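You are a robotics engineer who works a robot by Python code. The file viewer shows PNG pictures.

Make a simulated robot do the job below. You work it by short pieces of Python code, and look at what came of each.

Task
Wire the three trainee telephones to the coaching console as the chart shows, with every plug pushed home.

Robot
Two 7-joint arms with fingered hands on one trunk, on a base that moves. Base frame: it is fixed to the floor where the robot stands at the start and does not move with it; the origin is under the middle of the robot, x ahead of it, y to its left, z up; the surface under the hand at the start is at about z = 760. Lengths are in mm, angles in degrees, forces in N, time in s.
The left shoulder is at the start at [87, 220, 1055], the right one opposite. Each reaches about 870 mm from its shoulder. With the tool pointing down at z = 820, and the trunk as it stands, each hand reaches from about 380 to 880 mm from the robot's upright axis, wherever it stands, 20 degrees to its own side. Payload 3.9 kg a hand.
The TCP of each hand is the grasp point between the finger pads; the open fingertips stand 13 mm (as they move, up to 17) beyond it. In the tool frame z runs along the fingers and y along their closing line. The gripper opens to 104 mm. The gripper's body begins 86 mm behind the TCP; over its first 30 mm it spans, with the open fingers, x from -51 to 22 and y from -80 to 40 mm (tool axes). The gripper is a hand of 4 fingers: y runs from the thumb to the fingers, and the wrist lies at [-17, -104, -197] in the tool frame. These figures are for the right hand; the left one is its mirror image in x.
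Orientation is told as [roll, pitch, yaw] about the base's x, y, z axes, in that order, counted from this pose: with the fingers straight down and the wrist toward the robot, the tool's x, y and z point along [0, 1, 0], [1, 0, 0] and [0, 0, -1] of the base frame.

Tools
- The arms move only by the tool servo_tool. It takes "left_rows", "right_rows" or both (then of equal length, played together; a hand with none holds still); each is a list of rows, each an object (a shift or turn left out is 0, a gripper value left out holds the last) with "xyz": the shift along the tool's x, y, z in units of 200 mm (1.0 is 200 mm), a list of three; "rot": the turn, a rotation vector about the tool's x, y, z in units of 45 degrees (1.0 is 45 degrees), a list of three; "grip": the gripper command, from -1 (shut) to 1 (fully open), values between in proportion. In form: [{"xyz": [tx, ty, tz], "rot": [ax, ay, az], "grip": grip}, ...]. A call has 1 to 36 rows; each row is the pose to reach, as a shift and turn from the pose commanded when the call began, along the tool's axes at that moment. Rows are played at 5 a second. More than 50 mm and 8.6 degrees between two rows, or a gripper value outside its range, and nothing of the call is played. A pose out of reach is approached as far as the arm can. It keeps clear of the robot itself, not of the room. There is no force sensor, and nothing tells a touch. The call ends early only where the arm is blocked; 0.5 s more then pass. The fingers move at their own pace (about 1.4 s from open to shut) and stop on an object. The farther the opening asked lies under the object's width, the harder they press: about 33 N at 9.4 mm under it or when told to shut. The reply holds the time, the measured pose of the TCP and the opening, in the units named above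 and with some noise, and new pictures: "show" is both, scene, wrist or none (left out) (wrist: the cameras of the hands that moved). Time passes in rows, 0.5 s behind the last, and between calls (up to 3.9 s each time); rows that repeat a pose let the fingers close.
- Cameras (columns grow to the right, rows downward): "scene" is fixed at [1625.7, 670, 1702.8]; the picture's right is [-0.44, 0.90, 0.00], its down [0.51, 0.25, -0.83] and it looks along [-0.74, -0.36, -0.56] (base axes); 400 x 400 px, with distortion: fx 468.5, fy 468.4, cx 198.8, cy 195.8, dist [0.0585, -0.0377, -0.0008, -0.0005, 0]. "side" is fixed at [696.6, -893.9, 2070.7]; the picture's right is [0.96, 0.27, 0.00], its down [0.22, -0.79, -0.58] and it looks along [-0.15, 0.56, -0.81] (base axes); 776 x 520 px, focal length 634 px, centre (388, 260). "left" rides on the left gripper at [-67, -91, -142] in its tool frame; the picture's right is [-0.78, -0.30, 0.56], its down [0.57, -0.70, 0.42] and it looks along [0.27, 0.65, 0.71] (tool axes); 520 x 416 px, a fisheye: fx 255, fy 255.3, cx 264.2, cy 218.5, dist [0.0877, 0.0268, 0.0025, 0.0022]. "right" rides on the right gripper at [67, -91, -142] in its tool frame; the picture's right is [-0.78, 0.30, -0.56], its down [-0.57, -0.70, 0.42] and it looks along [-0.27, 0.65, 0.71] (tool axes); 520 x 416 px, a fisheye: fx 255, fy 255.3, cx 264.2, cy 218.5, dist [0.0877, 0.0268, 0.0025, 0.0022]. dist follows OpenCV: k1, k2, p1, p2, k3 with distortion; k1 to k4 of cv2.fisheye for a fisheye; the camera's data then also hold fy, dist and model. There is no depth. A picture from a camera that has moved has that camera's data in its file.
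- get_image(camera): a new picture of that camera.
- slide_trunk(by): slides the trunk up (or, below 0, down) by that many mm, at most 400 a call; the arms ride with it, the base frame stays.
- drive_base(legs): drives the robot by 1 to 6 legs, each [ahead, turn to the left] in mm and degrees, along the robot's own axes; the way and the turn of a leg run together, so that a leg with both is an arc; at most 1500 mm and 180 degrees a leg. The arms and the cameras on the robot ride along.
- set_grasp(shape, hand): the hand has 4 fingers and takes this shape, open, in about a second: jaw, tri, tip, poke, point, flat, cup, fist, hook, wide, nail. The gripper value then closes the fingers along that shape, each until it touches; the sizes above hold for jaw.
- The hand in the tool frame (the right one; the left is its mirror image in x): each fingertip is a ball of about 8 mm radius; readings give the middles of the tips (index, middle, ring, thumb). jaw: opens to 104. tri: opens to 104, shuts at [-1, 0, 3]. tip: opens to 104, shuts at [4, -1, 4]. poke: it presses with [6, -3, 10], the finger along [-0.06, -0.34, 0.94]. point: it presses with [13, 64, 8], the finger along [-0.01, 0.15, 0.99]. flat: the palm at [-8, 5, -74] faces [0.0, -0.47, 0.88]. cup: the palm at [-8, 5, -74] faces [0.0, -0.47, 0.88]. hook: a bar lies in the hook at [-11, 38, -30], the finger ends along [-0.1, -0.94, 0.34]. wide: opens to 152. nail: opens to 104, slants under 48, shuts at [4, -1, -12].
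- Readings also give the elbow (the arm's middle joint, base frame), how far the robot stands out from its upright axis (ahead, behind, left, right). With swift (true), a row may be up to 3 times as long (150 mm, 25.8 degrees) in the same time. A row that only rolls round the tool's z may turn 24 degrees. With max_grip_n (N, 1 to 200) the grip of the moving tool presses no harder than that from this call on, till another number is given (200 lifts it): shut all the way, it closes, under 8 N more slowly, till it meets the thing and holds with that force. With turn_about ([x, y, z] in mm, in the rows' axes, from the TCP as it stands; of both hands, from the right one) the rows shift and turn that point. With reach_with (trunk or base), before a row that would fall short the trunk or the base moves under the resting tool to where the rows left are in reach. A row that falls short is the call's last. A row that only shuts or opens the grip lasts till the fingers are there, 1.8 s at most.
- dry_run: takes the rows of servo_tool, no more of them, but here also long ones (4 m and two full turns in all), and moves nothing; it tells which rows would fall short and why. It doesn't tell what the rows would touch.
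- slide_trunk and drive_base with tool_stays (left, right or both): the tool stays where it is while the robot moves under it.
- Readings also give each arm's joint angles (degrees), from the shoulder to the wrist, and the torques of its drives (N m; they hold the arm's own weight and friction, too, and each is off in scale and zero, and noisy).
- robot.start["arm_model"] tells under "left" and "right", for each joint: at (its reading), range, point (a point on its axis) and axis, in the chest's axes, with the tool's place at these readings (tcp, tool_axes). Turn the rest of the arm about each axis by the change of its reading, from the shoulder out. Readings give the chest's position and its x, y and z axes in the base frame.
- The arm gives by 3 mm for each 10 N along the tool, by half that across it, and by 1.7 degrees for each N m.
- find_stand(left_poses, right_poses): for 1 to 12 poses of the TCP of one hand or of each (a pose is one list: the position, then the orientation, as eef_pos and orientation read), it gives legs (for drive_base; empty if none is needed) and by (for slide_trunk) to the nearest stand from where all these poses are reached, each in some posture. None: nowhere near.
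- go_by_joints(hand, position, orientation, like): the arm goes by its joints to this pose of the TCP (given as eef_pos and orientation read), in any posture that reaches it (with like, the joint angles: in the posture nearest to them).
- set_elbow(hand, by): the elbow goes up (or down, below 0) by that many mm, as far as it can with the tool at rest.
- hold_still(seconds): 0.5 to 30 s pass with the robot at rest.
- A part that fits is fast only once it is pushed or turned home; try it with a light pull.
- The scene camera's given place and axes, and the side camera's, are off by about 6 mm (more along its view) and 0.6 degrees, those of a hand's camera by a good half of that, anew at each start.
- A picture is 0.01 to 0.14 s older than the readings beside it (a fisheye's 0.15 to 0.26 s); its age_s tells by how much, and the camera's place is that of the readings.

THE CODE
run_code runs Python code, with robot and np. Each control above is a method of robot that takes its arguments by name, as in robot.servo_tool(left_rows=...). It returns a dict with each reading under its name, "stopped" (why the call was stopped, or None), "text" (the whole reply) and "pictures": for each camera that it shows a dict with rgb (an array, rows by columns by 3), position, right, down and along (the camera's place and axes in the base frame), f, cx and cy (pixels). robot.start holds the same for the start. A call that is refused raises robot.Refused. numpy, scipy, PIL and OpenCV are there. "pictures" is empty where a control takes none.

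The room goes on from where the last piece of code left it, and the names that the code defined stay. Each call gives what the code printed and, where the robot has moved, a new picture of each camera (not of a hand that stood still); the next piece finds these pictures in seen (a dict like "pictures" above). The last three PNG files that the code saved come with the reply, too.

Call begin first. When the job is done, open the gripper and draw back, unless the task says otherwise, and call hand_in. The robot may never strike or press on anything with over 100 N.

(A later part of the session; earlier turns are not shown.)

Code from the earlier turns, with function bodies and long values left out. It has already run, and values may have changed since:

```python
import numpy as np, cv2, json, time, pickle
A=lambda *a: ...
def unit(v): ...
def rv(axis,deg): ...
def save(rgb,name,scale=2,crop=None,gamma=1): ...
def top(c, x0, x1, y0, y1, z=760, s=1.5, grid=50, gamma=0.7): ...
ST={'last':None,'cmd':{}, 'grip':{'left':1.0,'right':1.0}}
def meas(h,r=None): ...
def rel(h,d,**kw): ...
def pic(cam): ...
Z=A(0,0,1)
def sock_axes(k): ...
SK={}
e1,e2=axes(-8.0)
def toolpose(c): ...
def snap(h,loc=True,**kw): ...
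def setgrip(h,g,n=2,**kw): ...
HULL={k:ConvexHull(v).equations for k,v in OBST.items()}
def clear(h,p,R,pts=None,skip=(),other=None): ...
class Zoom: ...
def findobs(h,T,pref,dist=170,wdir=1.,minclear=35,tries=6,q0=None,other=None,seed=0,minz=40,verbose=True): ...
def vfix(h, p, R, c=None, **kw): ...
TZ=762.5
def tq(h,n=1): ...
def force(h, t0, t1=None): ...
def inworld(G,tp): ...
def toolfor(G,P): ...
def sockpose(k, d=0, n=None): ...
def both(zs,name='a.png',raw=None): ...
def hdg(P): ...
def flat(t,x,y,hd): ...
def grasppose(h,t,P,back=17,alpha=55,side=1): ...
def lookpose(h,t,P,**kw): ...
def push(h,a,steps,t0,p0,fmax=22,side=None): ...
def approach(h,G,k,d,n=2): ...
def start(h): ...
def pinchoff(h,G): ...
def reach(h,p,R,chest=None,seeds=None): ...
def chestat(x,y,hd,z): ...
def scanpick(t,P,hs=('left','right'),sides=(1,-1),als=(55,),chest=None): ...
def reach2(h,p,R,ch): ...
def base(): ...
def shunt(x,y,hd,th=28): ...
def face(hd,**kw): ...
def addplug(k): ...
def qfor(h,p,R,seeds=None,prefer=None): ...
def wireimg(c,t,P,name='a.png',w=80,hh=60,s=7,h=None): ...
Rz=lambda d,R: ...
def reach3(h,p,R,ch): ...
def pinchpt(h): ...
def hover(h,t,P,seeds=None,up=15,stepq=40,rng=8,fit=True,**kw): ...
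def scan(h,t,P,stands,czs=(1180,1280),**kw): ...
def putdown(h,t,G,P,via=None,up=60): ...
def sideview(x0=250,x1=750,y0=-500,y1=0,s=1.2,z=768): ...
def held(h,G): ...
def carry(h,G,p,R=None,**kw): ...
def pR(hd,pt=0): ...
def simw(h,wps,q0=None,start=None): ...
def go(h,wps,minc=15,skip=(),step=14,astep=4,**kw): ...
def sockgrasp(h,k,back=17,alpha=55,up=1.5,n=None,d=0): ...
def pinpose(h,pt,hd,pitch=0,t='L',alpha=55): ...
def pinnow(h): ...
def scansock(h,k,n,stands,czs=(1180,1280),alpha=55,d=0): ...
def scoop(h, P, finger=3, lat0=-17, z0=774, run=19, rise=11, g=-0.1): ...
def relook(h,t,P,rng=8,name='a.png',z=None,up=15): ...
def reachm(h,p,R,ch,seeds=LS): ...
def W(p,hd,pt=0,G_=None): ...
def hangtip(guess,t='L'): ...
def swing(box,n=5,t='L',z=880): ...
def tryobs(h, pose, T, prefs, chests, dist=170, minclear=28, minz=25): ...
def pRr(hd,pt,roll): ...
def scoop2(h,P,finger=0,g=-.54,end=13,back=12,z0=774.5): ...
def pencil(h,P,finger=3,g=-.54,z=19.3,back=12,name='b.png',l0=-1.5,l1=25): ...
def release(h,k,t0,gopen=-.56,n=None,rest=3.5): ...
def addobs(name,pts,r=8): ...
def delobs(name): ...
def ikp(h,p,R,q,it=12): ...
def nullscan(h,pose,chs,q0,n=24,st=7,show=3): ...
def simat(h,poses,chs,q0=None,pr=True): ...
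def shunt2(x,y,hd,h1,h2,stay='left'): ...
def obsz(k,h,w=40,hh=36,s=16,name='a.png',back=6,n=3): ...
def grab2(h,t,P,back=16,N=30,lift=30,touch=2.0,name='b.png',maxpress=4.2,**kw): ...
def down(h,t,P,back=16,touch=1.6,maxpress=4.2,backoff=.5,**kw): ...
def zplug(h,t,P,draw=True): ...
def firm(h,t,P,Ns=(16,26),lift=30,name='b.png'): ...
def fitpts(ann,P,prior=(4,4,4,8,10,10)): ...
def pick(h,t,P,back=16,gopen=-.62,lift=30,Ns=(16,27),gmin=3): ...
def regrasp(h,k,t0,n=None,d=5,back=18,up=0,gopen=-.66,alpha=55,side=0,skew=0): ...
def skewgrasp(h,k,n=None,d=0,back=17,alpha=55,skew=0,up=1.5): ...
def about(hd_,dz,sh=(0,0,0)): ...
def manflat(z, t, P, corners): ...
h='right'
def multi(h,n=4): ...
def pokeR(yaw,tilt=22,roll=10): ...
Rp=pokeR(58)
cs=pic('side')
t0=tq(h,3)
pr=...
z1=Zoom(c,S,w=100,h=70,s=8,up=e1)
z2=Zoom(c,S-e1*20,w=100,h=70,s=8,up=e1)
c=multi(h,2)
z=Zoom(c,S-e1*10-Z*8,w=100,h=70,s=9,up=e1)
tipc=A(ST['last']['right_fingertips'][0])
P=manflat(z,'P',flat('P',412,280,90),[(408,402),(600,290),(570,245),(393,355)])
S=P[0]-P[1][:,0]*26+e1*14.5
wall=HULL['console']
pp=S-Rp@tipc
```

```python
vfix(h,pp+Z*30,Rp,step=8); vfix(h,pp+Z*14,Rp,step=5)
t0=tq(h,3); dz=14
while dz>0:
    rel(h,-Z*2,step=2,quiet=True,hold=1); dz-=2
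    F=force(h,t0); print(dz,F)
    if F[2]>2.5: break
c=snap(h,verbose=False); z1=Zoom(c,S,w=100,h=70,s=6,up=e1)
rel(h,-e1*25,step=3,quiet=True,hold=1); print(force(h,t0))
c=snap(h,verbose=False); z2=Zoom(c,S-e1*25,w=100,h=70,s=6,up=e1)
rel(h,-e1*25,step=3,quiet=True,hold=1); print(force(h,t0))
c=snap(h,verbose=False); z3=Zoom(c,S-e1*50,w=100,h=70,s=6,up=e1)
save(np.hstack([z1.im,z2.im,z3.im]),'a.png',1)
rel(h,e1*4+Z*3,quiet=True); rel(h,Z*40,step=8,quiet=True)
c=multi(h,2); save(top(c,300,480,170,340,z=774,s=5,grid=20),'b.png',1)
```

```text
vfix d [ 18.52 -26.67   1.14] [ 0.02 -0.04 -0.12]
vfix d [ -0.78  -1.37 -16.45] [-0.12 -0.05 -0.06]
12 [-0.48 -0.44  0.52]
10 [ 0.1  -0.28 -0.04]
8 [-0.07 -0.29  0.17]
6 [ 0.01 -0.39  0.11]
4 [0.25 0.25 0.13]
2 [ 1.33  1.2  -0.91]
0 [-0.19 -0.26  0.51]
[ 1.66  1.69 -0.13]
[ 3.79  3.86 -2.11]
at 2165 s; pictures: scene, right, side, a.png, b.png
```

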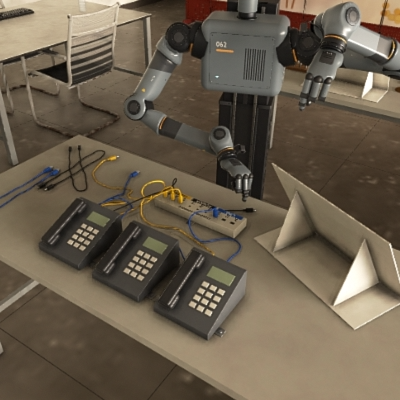

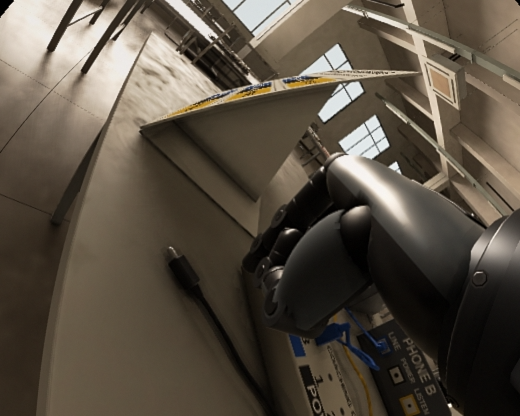

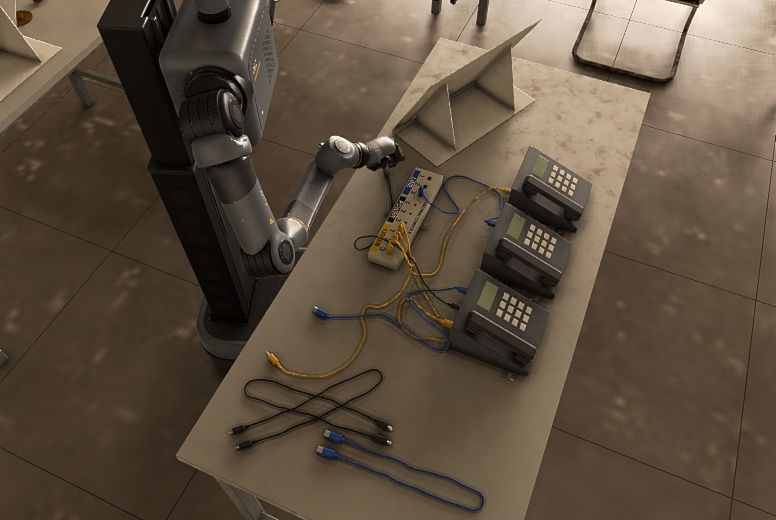

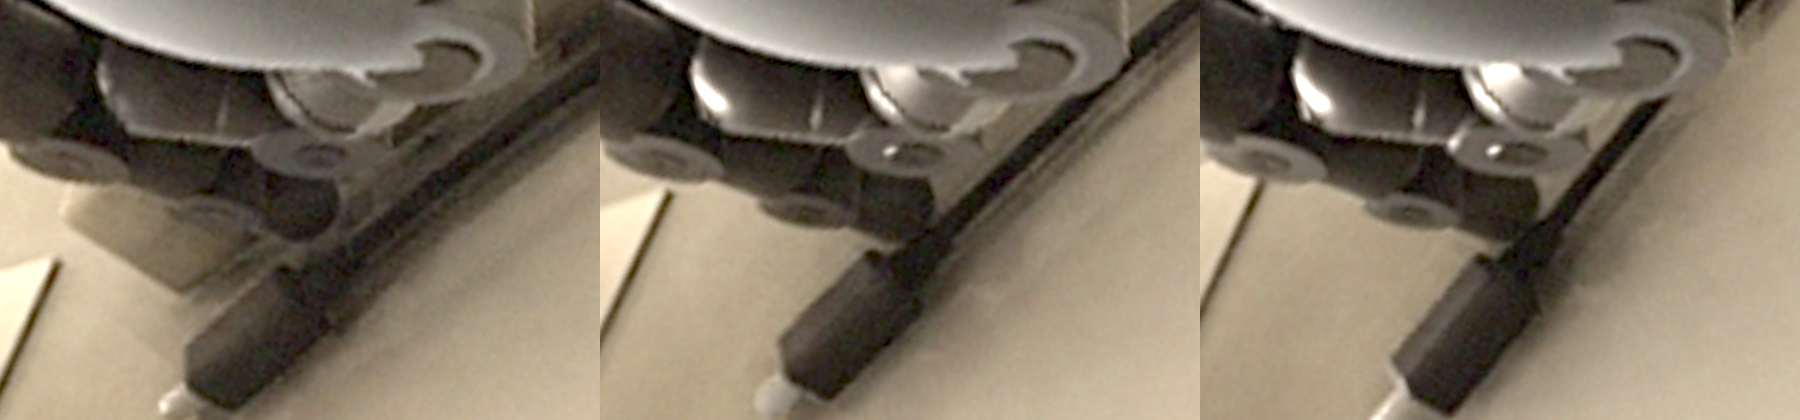

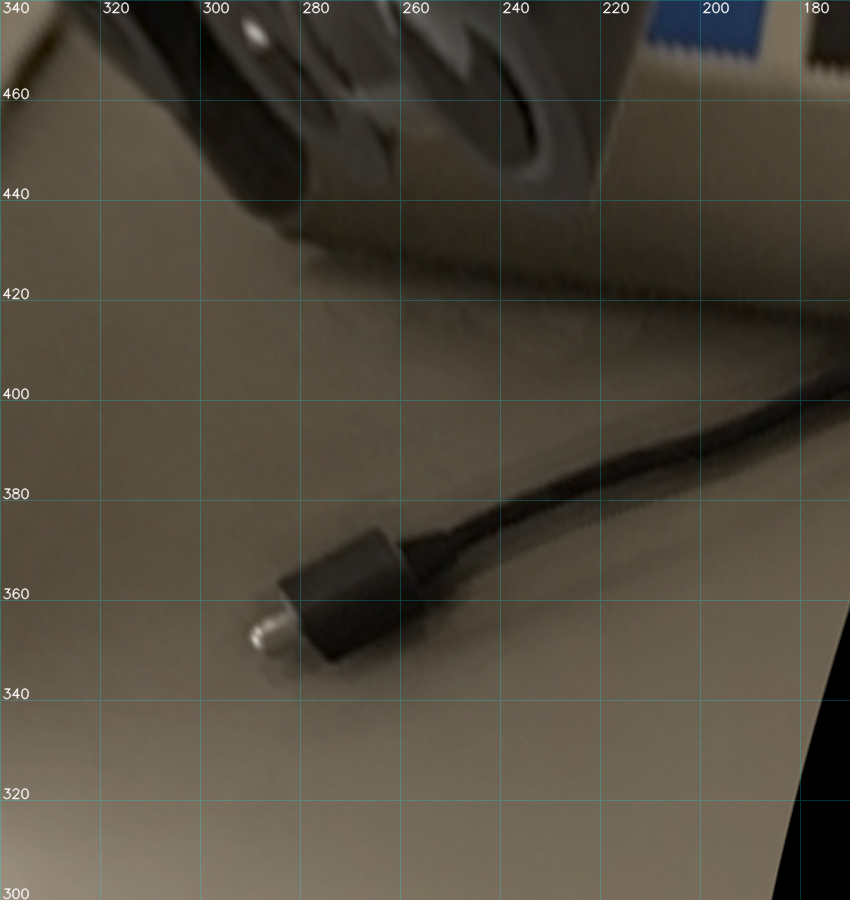

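```python
rel(h,Z*50,quiet=True)
r=robot.set_grasp(shape='tip',hand='right'); ST['last']=r; ST['grip'][h]=1
setgrip(h,-.64,n=4,max_grip_n=200)
P=flat('P',358,282,120)
pg,Rg=grasppose(h,'P',P,back=16); print({k_:v for k_,v in clear(h,pg,Rg).items() if v[0]<40}); qfor(h,pg,Rg)
pk,Rk=lookpose(h,'P',P)
go(h,[(pk+Z*60,Rk),(pk+Z*22,Rk)],minc=10)
c=multi(h,3); z=Zoom(c,P[0]-P[1][:,0]*12,w=70,h=44,s=10); save(z.im,'a.png',1)
print(ST['last']['right_fingertips'])
```

```text
{'console': (5, 'hand13'), 'table': (14, 'hand11')}
qfor [  1.  22. -60. 108.  -5. -49.  80.] margin 36
sim right err 0 margin 18 [  7.  34. -60. 120.   4. -54.  84.] {'console': (26, 'hand0'), 'plugKL3': (17, 'hand13')}
right t 2173.5 pos [389.1 228.6 829.7] rpy [34.3  8.1 13.7] gap 18.2 err [0.51 0.82 0.56] [-0.    0.1  -0.13] 
   q [  6.   32.3 -58.7 120.1   3.4 -55.1  82.7] elbow [ 199.8 -230.   979.4] stopped None
[[8.4, 15.5, 4.3], [-11.2, -4.1, -46.4], [-30.0, -7.0, -53.8], [-0.3, -17.8, 3.3]]
at 2174 s; pictures: scene, right, side, a.png
```

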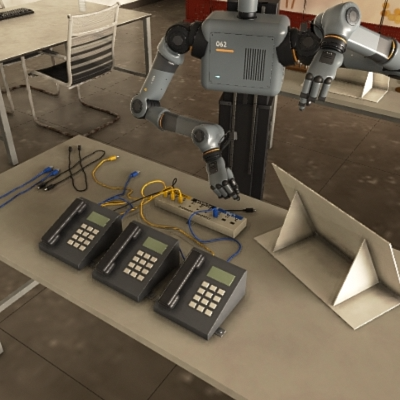

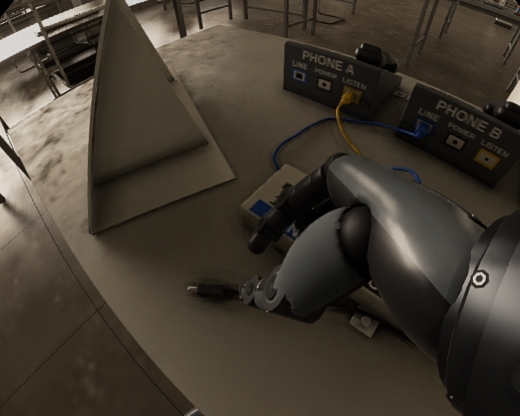

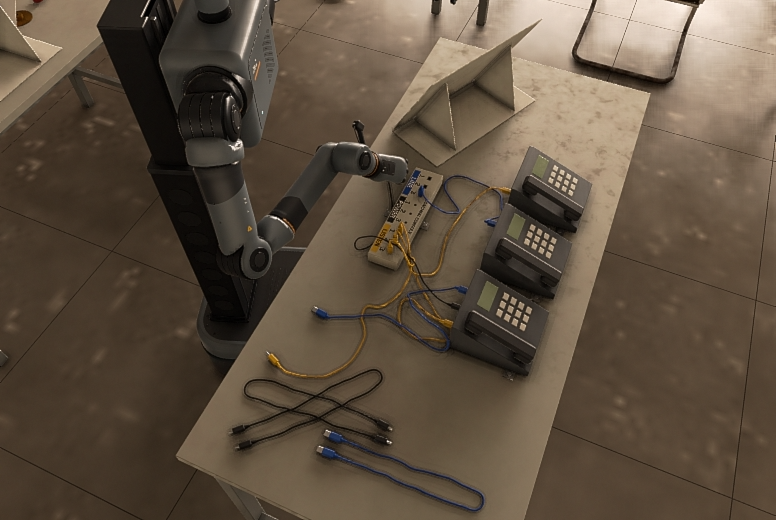

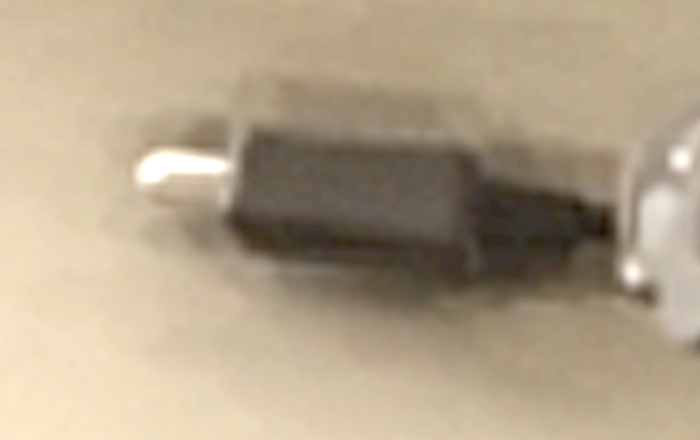

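```python
P=manflat(z,'P',P,[(226,215),(462,240),(478,148),(240,125)])
gp=P[0]-P[1][:,0]*16; hd_=hdg(P)-7
a_=A([np.cos(np.radians(hd_)),np.sin(np.radians(hd_)),0]); f_=gp+a_*16
Pq=flat('P',f_[0],f_[1],hd_)
pg,Rg=grasppose(h,'P',Pq,back=16); print({k_:v for k_,v in clear(h,pg,Rg).items() if v[0]<40})
G=pick(h,'P',Pq,back=16,gopen=-.62,Ns=(16,25))
```

```text
manflat [360.26 282.84 118.55] [-0.8  0.5  0.4  0.7  0.5 -0.6 -0.2 -0.6]
{'console': (7, 'hand13'), 'table': (14, 'hand11')}
vfix d [-19.36  34.53 -36.23] [-0.06 -0.02 -8.24]
vfix d [ -0.85   0.71 -16.58] [-0.14  0.17 -0.31]
mean corr [ 1.07 -0.11 -0.  ]
pressed 0.4 F [-0.51 -0.88  2.9 ]
soft gap 5.9 [-1.09  0.52  2.44]
gaps [4.7, 6.5, 3.7, 3.7] [[8.2, 8.8, 3.9], [-1.1, -11.3, 2.6]]
at 2194 s; pictures: scene, right, side, a.png, b.png
```

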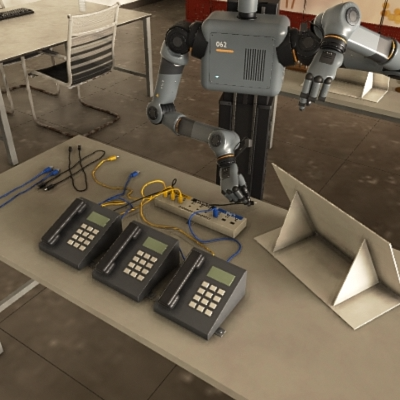

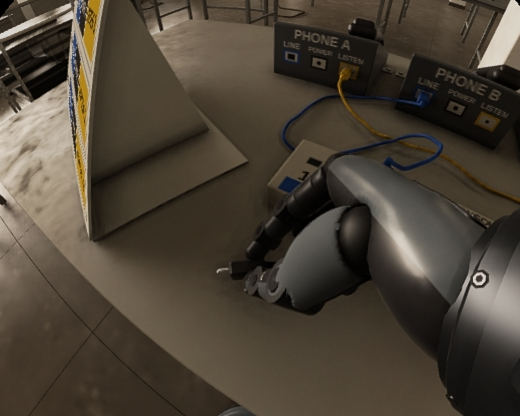

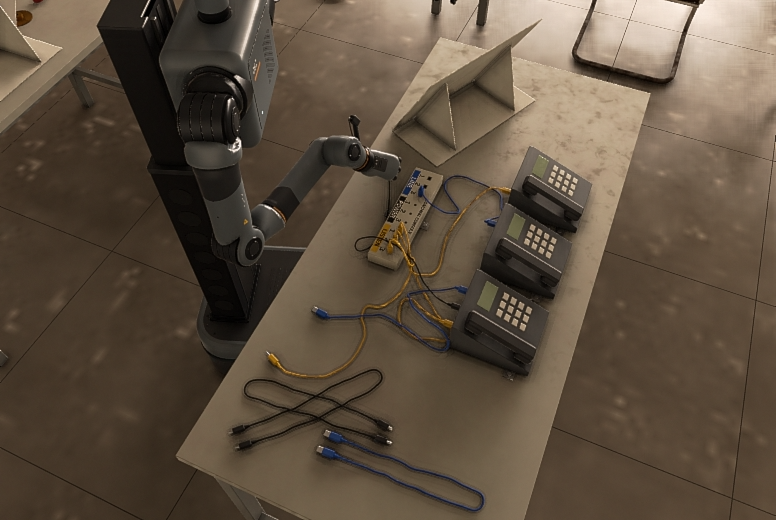

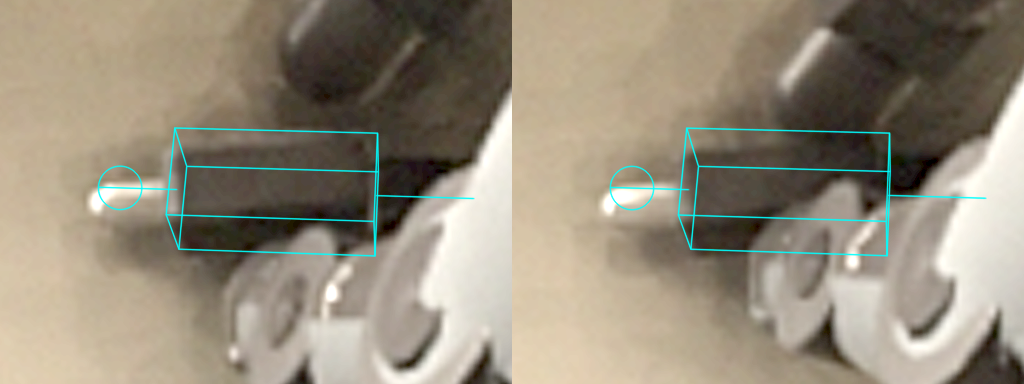

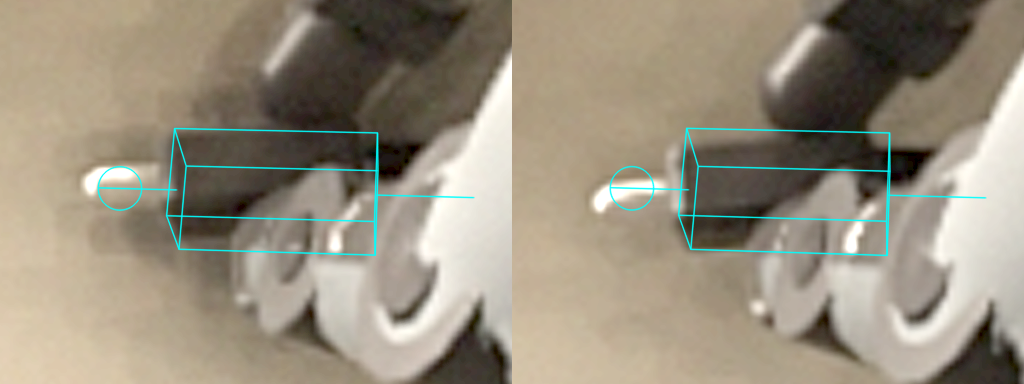

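```python
k='KP3'; t='P'; n=rv(Z,-42)@(-e1)
Gp=G[0]-G[1][:,0]*17; R_=rv(G[1][:,2],9)@G[1]; G=(Gp+R_[:,0]*17.5,R_)
z=zplug(h,t,inworld(G,meas(h))); both([z],'a.png')
print(np.round(pR(130,90),2), np.round(sockpose(k,0,n)[1],2))
go(h,[W((365,260,850),122,10),W((390,190,865),128,50),W((430,120,860),130,85),toolfor(G,sockpose(k,30,n))],minc=10)
cs=pic('side'); save(cs['rgb'],'b.png',scale=5,crop=(320,120,520,320),gamma=.7)
c=snap(h); save(c['rgb'],'c.png',scale=2.4,gamma=.7)
```

```text
[[-0.   -0.77  0.64]
 [ 0.   -0.64 -0.77]
 [ 1.    0.    0.  ]] [[-0.   -0.77 -0.64]
 [-0.   -0.64  0.77]
 [-1.    0.    0.  ]]
sim right err 0 margin 15 [ 16.  28. -77.  99. -56. -95.  59.] {'console': (-52, 'hand14'), 'plugKY2': (-44, 'hand14'), 'plugKY1': (-38, 'hand14'), 'plugKL3': (14, 'hand3'), 'plugKY3': (-46, 'hand15'), 'arch': (-48, 'hand15'), 'table': (-40, 'hand17')}
every row is in reach
right fingertips at the last pose, as now bent (base frame): [[476.0, 106.0, 842.0], [429.0, 121.0, 885.0], [424.0, 110.0, 902.0], [459.0, 91.0, 839.0]]
Traceback (most recent call last):
  File "code327", line 5, in <module>
    go(h,[W((365,260,850),122,10),W((390,190,865),128,50),W((430,120,860),130,85),toolfor(G,sockpose(k,30,n))],minc=10)
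    ~~^^^^^^^^^^^^^^^^^^^^^^^^^^^^^^^^^^^^^^^^^^^^^^^^^^^^^^^^^^^^^^^^^^^^^^^^^^^^^^^^^^^^^^^^^^^^^^^^^^^^^^^^^^^^^^^^^
  File "code113", line 13, in go
    if bad or 'every row is in reach' not in r['text']: print(r['text'][:600]); raise RuntimeError('not played %s'%bad)
                                                                                ^^^^^^^^^^^^^^^^^^^^^^^^^^^^^^^^^^^^^^^
RuntimeError: not played {'console': (-52, 'hand14'), 'plugKY2': (-44, 'hand14'), 'plugKY1': (-38, 'hand14'), 'plugKY3': (-46, 'hand15'), 'arch': (-48, 'hand15'), 'table': (-40, 'hand17')}
at 2194 s; pictures: scene, side, a.png
```

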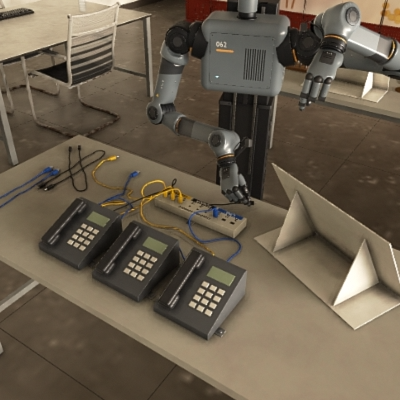

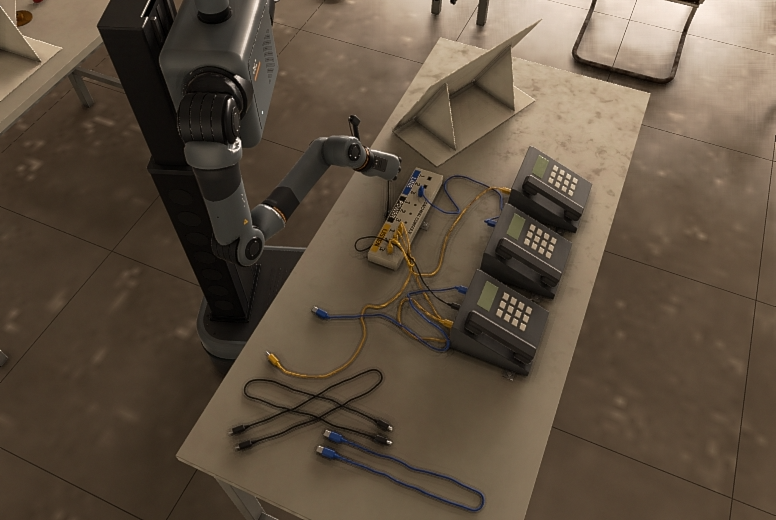

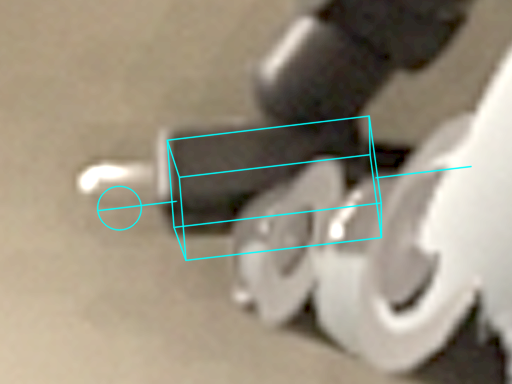

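```python
go(h,[W((365,260,850),122,-10),W((385,190,865),128,-50),W((425,120,855),130,-85),toolfor(G,sockpose(k,30,n))],minc=10)
cs=pic('side'); save(cs['rgb'],'b.png',scale=5,crop=(320,120,520,320),gamma=.7)
c=snap(h); save(c['rgb'],'c.png',scale=2.4,gamma=.7)
```

```text
sim right err 0 margin 22 [ -3.  18. -59.  97. -74. -78.  51.] {'console': (30, 'hand11'), 'plugKY1': (11, 'hand5'), 'plugKL3': (28, 'hand3'), 'arch': (15, 'hand5')}
right t 2200.8 pos [466.5  99.1 845. ] rpy [-51.6 -25.   30.6] gap 3.2 err [-0.02  0.88 -1.2 ] [ 0.1   0.18 -0.06] 
   q [ 17.3  28.4 -78.8  99.5 -54.  -96.2  60.3] elbow [ 242.2 -193.4  980.6] stopped None
loc right ['AL', 'AP', 'BP', 'BY'] shift [ 0.43 -0.64  0.7 ] [-0.06  0.12 -0.05] rms 0.02
at 2201 s; pictures: scene, right, side, b.png, c.png
```

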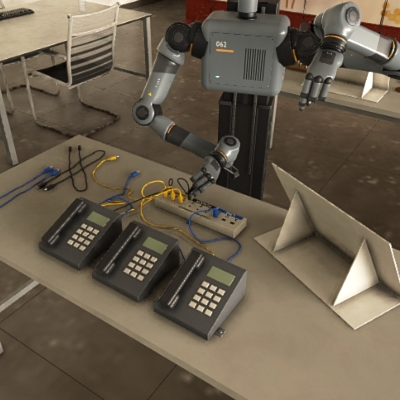

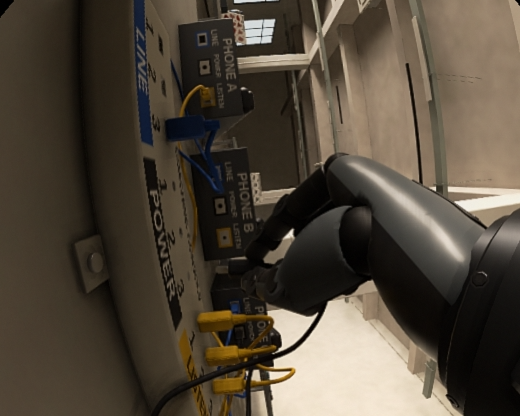

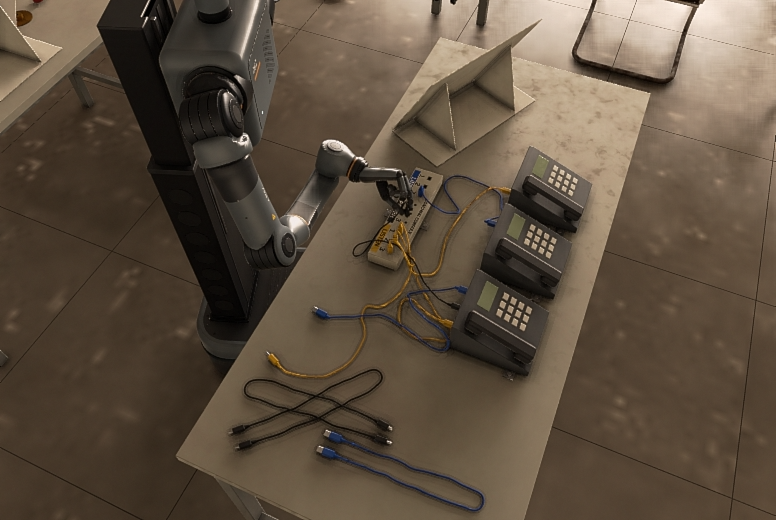

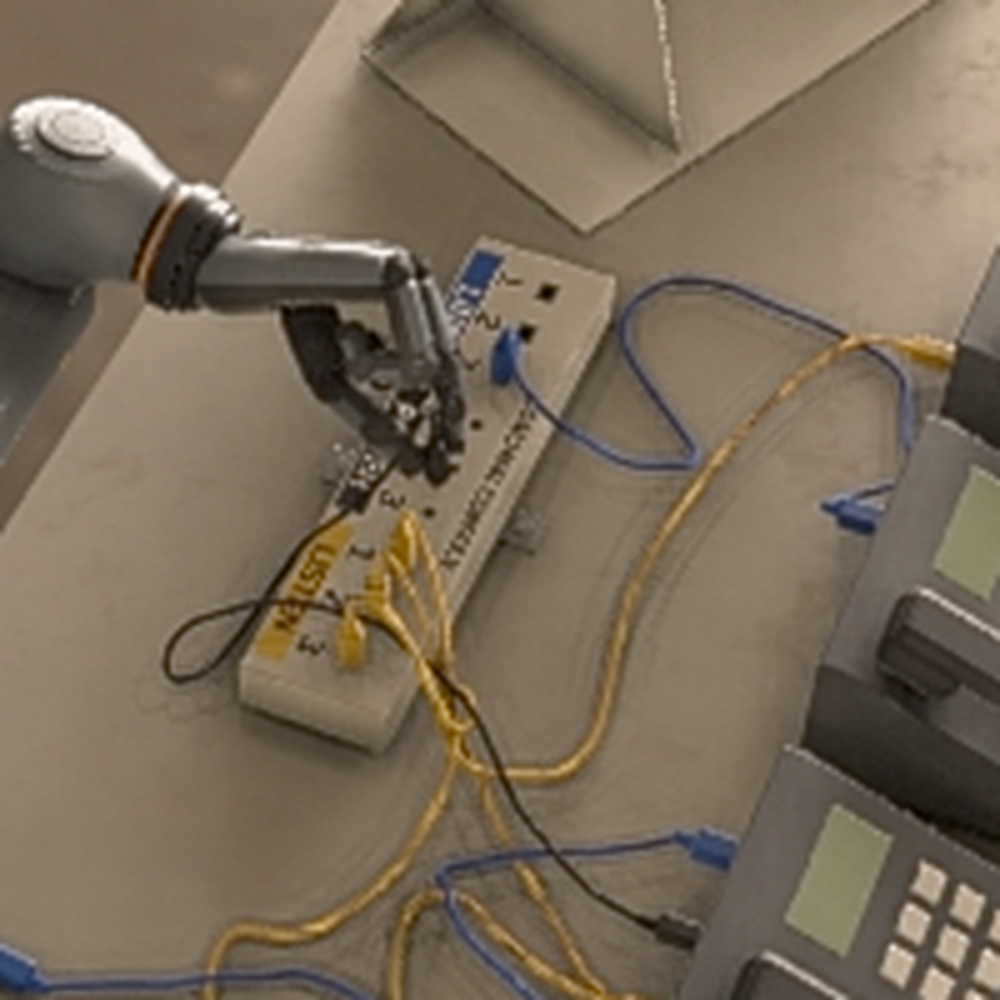

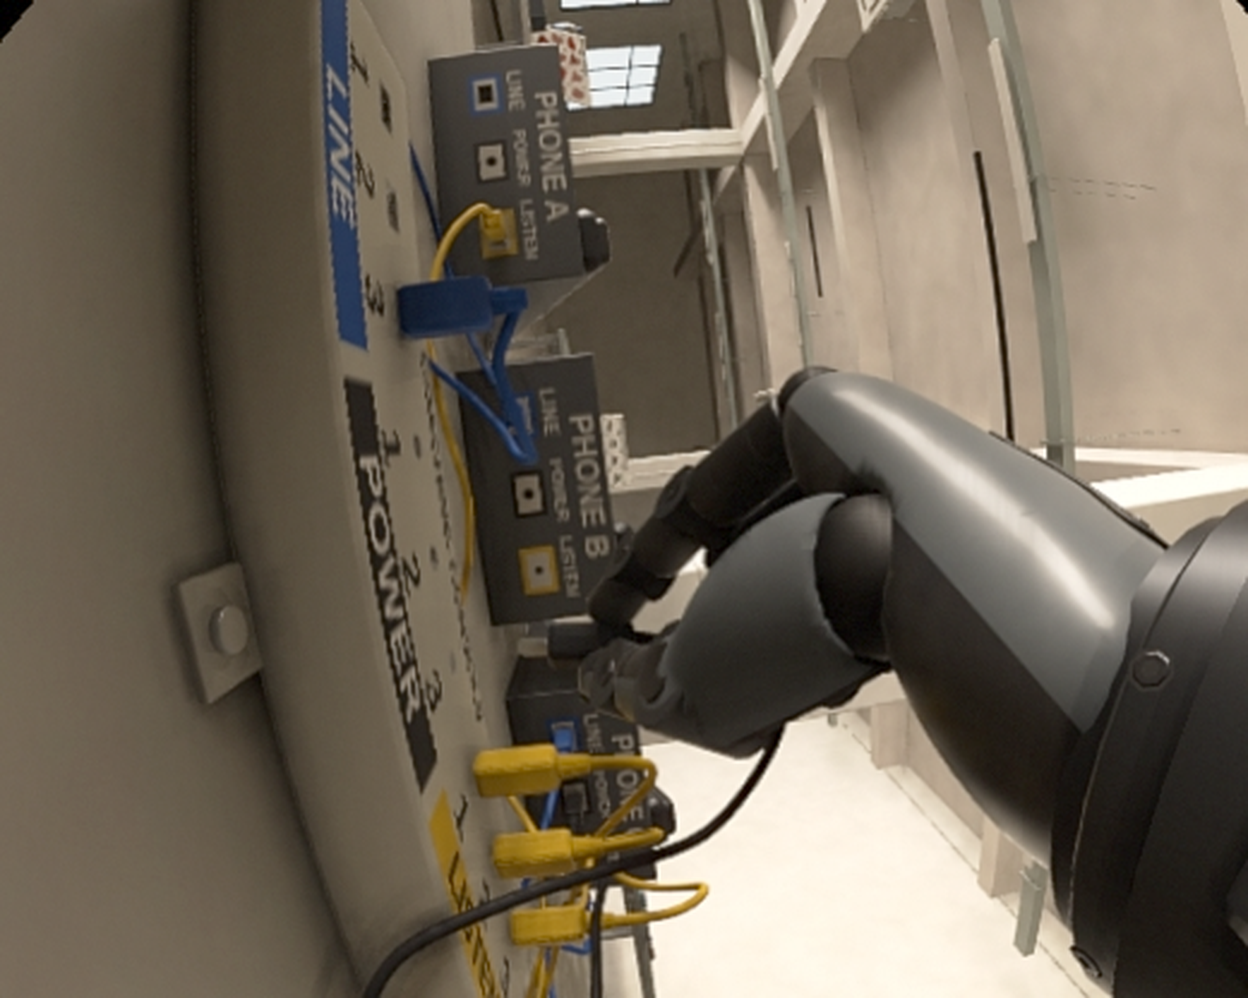

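```python
T=SK[k]+Z*18
addobs('archB',[SK['KL3']+Z*60,SK['KL3']+Z*65+e1*40-e2*20,SK['KL3']+Z*40+e1*80-e2*35],r=8)
qs=[]
for pref in [(.16,.92,.35),(.5,.8,.35),(.75,.5,.4),(.6,-.6,.5)]:
    r=findobs('left',T,pref,dist=170,minclear=24,minz=40,wdir=1.5); qs.append(r)
```

```text
obs left cost 9.1 q [ 33.  23. -49. 101.  42. -53. -43.] cam [430. 211. 977.] d 205 dir [-0.19  0.56  0.8 ] pix [411. 155.] {'chart': (43, 'hand17'), 'plugKY1': (42, 'hand1'), 'plugKL3': (37, 'hand6'), 'archB': (30, 'hand5'), 'other': (34, 'hand18/hand14')}
obs left cost 17.4 q [ 26.   9. -36.  95.  31. -76.  46.] cam [ 503.  144. 1056.] d 251 dir [0.13 0.19 0.97] pix [332. 348.] {'chart': (42, 'fore'), 'plugKL3': (31, 'hand12'), 'archB': (28, 'hand5'), 'other': (33, 'hand5/hand1')}
obs left cost 16.4 q [ 31.  17. -45.  96.  36. -71.  57.] cam [ 504.  137. 1055.] d 249 dir [0.14 0.17 0.98] pix [330. 351.] {'chart': (42, 'fore'), 'plugKL3': (30, 'hand12'), 'archB': (28, 'hand5'), 'other': (33, 'hand5/hand1')}
obs left cost 5.7 q [ 59.   4. -70.  69.  41. -87.  58.] cam [524.   1. 995.] d 212 dir [ 0.25 -0.44  0.86] pix [342. 347.] {'console': (41, 'hand5'), 'plugKY2': (45, 'hand14'), 'plugKY1': (28, 'hand6'), 'plugBL': (42, 'hand9'), 'plugKL3': (43, 'hand12'), 'archB': (28, 'hand0'), 'other': (34, 'hand5/hand0')}
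at 2201 s; pictures: none, as the robot has not moved
```

```python
qs=[]
for pref in [(.3,.9,.3),(.6,.7,.35),(.85,.3,.4),(.7,-.6,.35),(0.1,-.9,.4)]:
    r=findobs('left',T,pref,dist=260,minclear=24,minz=40,wdir=4,tries=12); qs.append(r)
```

```text
obs left cost 12.3 q [  67.   -5.  -31.   17.   97.  -83. -120.] cam [548. 247. 911.] d 197 dir [0.4  0.77 0.5 ] pix [367. 160.] {'chart': (39, 'fore'), 'console': (49, 'hand1'), 'hsA': (44, 'hand17'), 'plugKY2': (33, 'hand2'), 'plugKY1': (26, 'hand3'), 'plugBL': (47, 'hand7'), 'plugKL3': (26, 'hand18'), 'archB': (29, 'hand6')}
obs left cost 46.8 q [  47.   70.  -45.   84.  107. -103.   95.] cam [ 560.  578. 1104.] d 571 dir [0.16 0.85 0.51] pix [457. 313.] {'chart': (40, 'hand0')}
obs left cost 28.0 q [  69.   -7.  -59.   12.   74. -118.   56.] cam [616. 169. 929.] d 201 dir [0.73 0.37 0.58] pix [457. 212.] {'chart': (41, 'hand13'), 'console': (25, 'hand2'), 'hsA': (40, 'hand17'), 'plugKL3': (19, 'hand5'), 'archB': (26, 'hand6'), 'other': (35, 'hand5/hand4')}
obs left cost 20.9 q [ 85. -12. -86.  32. 141. -73. 116.] cam [ 637.  -26. 1000.] d 279 dir [ 0.6  -0.43  0.67] pix [66. 71.] {'plugKY2': (34, 'hand4'), 'plugKY3': (28, 'hand3'), 'arch': (26, 'hand4')}
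obs left cost 7.4 q [  85.  -13. -112.   58.   51. -100.   75.] cam [476. -62. 913.] d 187 dir [ 0.03 -0.84  0.54] pix [409. 348.] {'plugKY2': (43, 'hand7'), 'plugKY1': (27, 'hand6'), 'plugKY3': (31, 'hand18'), 'arch': (29, 'hand18'), 'archB': (48, 'hand0'), 'other': (42, 'hand5/hand1')}
at 2201 s; pictures: none, as the robot has not moved
```

```python
Pw=approach(h,G,k,18) if False else None
vfix(h,*toolfor(G,sockpose(k,18,n)),step=6)
c=multi(h,4); tp=toolpose(c); P=inworld(G,tp)
z=Zoom(c,SK[k]+Z*20,w=56,h=60,s=14,up=Z); im_=z.im.copy()
print('pred tip',z.px(P[0]+P[1][:,0]*10),'base',z.px(P[0]),'hole',z.px(SK[k]),'KP2',z.px(SK['KP2']), 'P',P[0]-SK[k])
print('per mm e1',z.px(SK[k]+e1)-z.px(SK[k]),'e2',z.px(SK[k]+e2)-z.px(SK[k]),'cam dir',unit(c['position']-SK[k]))
save(im_,'a.png',1)
```

```text
vfix d [ -0.48   1.71 -12.38] [-0.14 -0.11 -0.08]
pred tip [404.99 576.23] base [404.42 437.48] hole [391.5  695.78] KP2 [-53.44 724.74] P [-0.61 -0.72 18.73]
per mm e1 [-4.38 -2.54] e2 [-13.17   0.86] cam dir [-0.88  0.44  0.19]
at 2203 s; pictures: scene, right, side, a.png
```

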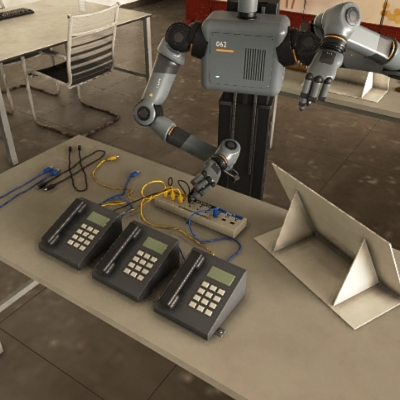

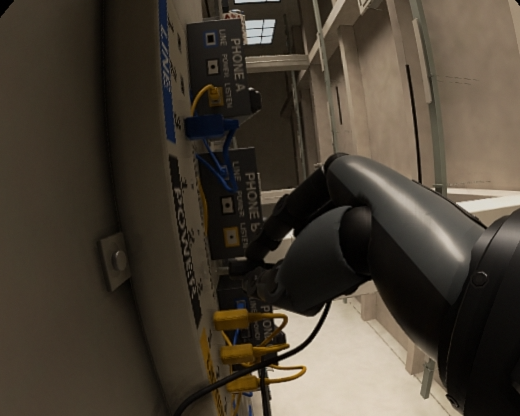

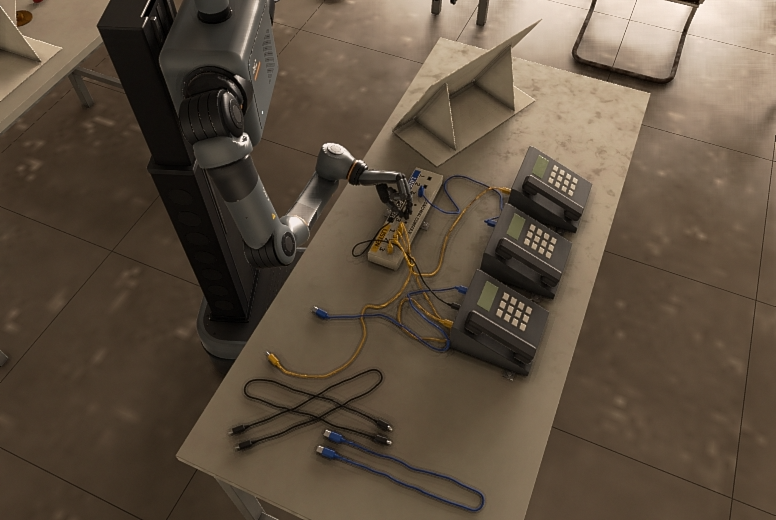

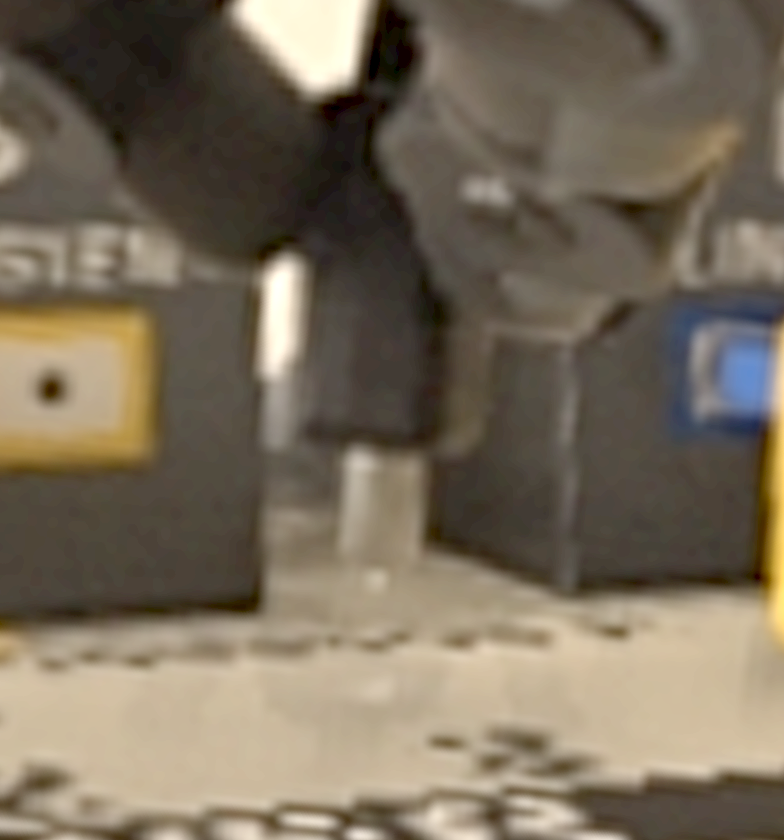

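```python
import cv2
def mark(z,pts,col=(255,0,0),r=4):
    im=z.im.copy()
    for p_ in pts:
        u,v=z.px(p_); cv2.drawMarker(im,(int(round(u)),int(round(v))),col,cv2.MARKER_CROSS,2*r+1,1)
    return im
zz=[Zoom(c,SK[kk]+Z*3,w=30,h=20,s=16,up=Z) for kk in ('KP1','KP2','KP3','KY1')]
row1=np.hstack([z_.im for z_ in zz]); row2=np.hstack([mark(z_,[SK[kk]],r=8) for z_,kk in zip(zz,('KP1','KP2','KP3','KY1'))])
save(np.vstack([row1,row2]),'a.png',1)
print({k_:v for k_,v in c.items() if k_ not in ('rgb',)}.keys())
```

```text
dict_keys(['position', 'right', 'down', 'along', 'f', 'cx', 'cy', 'fy', 'dist', 'model', 'age_s', 'id', 'cam', 'cmd', 'meas', 'obs'])
at 2203 s; pictures: a.png
```

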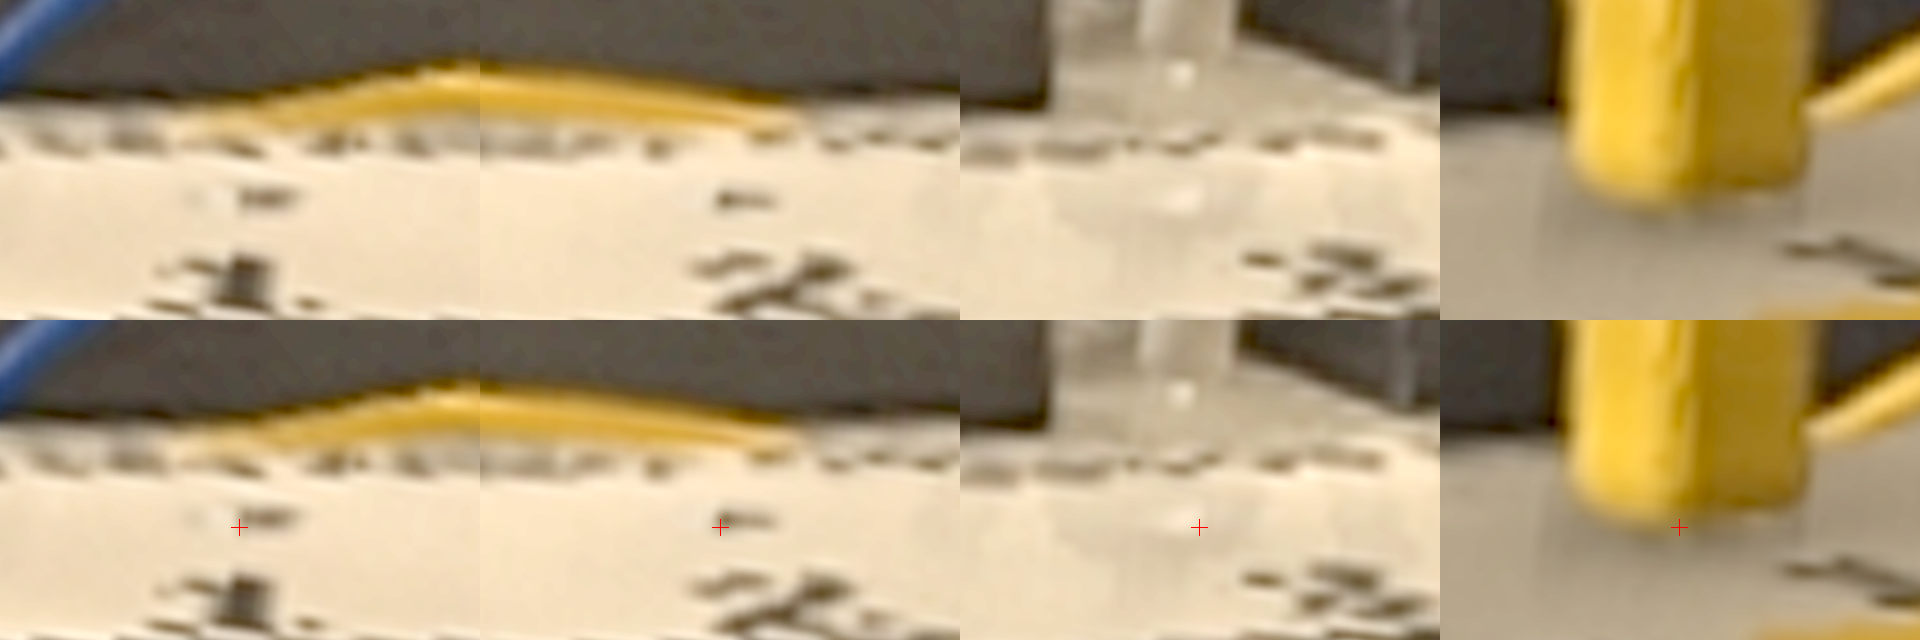

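```python
rel(h,A([1.5,-1.9,-4]),step=2,quiet=True,hold=1)
t0,p0=start(h)
push(h,-Z,[1.5,1.5,1.2,1.2,1.2,1.2,1.2],t0,p0,fmax=3.2)
def own(k,h,name='a.png',n_=3,up=Z,w=44,hh=50,s=14,dz=16):
    c=multi(h,n_); a=sock_axes(k)[2]; z=Zoom(c,SK[k]+a*dz,w=w,h=hh,s=s,up=a)
    P=inworld(G,toolpose(c)); print('model plug rel',np.round(P[0]-SK[k],1),'hole px',z.px(SK[k]),'axis25',z.px(SK[k]+a*25))
    save(np.hstack([z.im,mark(z,[SK[k]+a*d_ for d_ in (0,5,10,15,20,25,30,35)],r=5)]),name,1); return z
z=own(k,h)
```

```text
cmd 1.5 meas 1.8 side [ 0.2 -1.   0. ] F [ 1. -0. -0.] gap 4.7
cmd 3.0 meas 3.2 side [ 0.4 -0.1  0. ] F [ 1. -0. -0.] gap 4.7
cmd 4.2 meas 4.5 side [-0.1  0.1  0. ] F [ 1. -0.  0.] gap 4.7
cmd 5.4 meas 4.9 side [-0.4  0.5  0. ] F [1. 0. 2.] gap 4.7
cmd 6.6 meas 6.0 side [-0.2  0.2  0. ] F [0. 1. 4.] gap 4.3
force limit
model plug rel [ 1.4 -1.6  8.6] hole px [307.5  572.15] axis25 [307.5  223.35]
at 2208 s; pictures: scene, right, side, a.png
```

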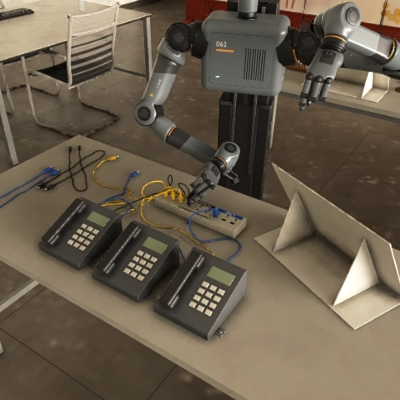

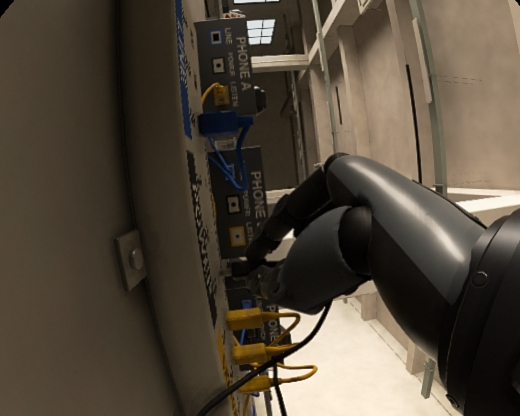

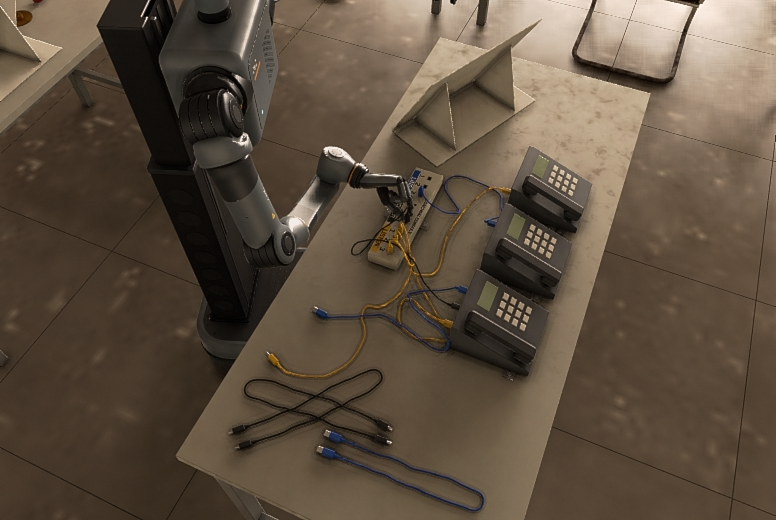

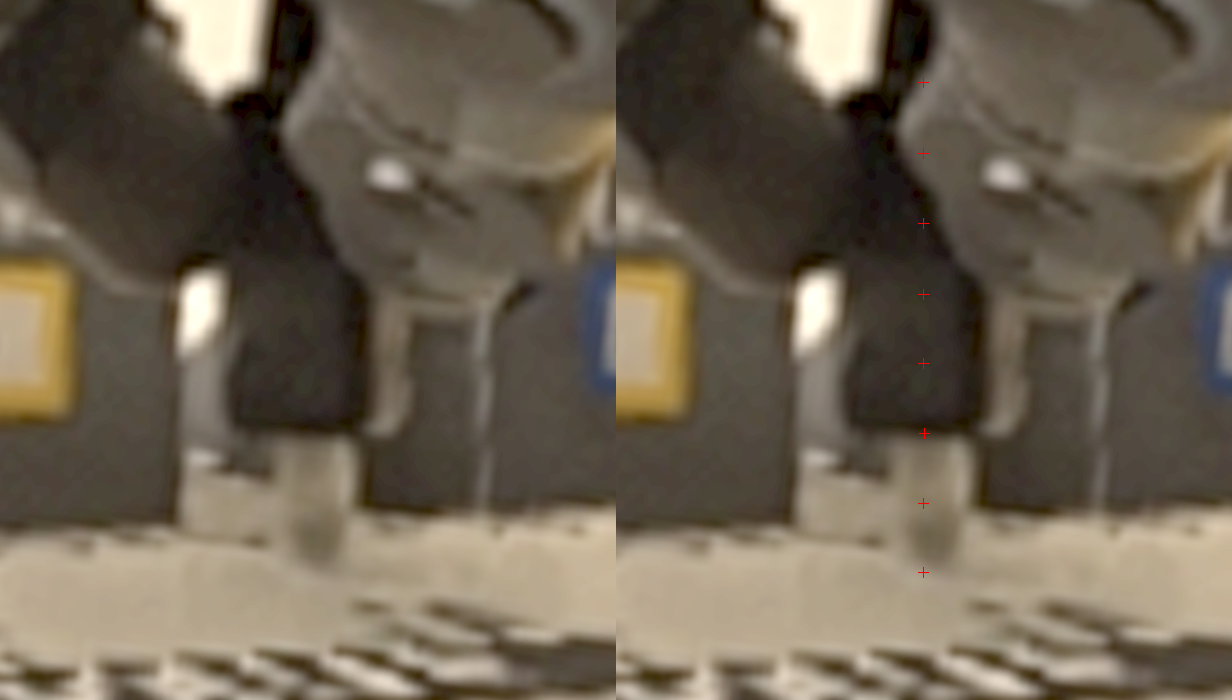

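```python
vd=unit(A([-.88,.44,0])); vl=A([.44,.88,0])
rel(h,Z*3.5,step=2,quiet=True,hold=1)
rel(h,vd*2.1+vl*.5,step=2,quiet=True,hold=1)
push(h,-Z,[1.2,1.2,1.2,1.2,1.2],t0,p0,fmax=3.2)
z=own(k,h)
```

```text
cmd 4.3 meas 4.5 side [-2.   1.7  0. ] F [1. 0. 0.] gap 3.9
cmd 5.5 meas 5.3 side [-2.2  1.7  0. ] F [0. 0. 2.] gap 4.4
cmd 6.7 meas 5.8 side [-2.7  3.2  0. ] F [1. 1. 5.] gap 4.2
force limit
model plug rel [0.2 0.6 8.1] hole px [307.5  572.28] axis25 [307.5  223.35]
at 2213 s; pictures: scene, side, a.png
```

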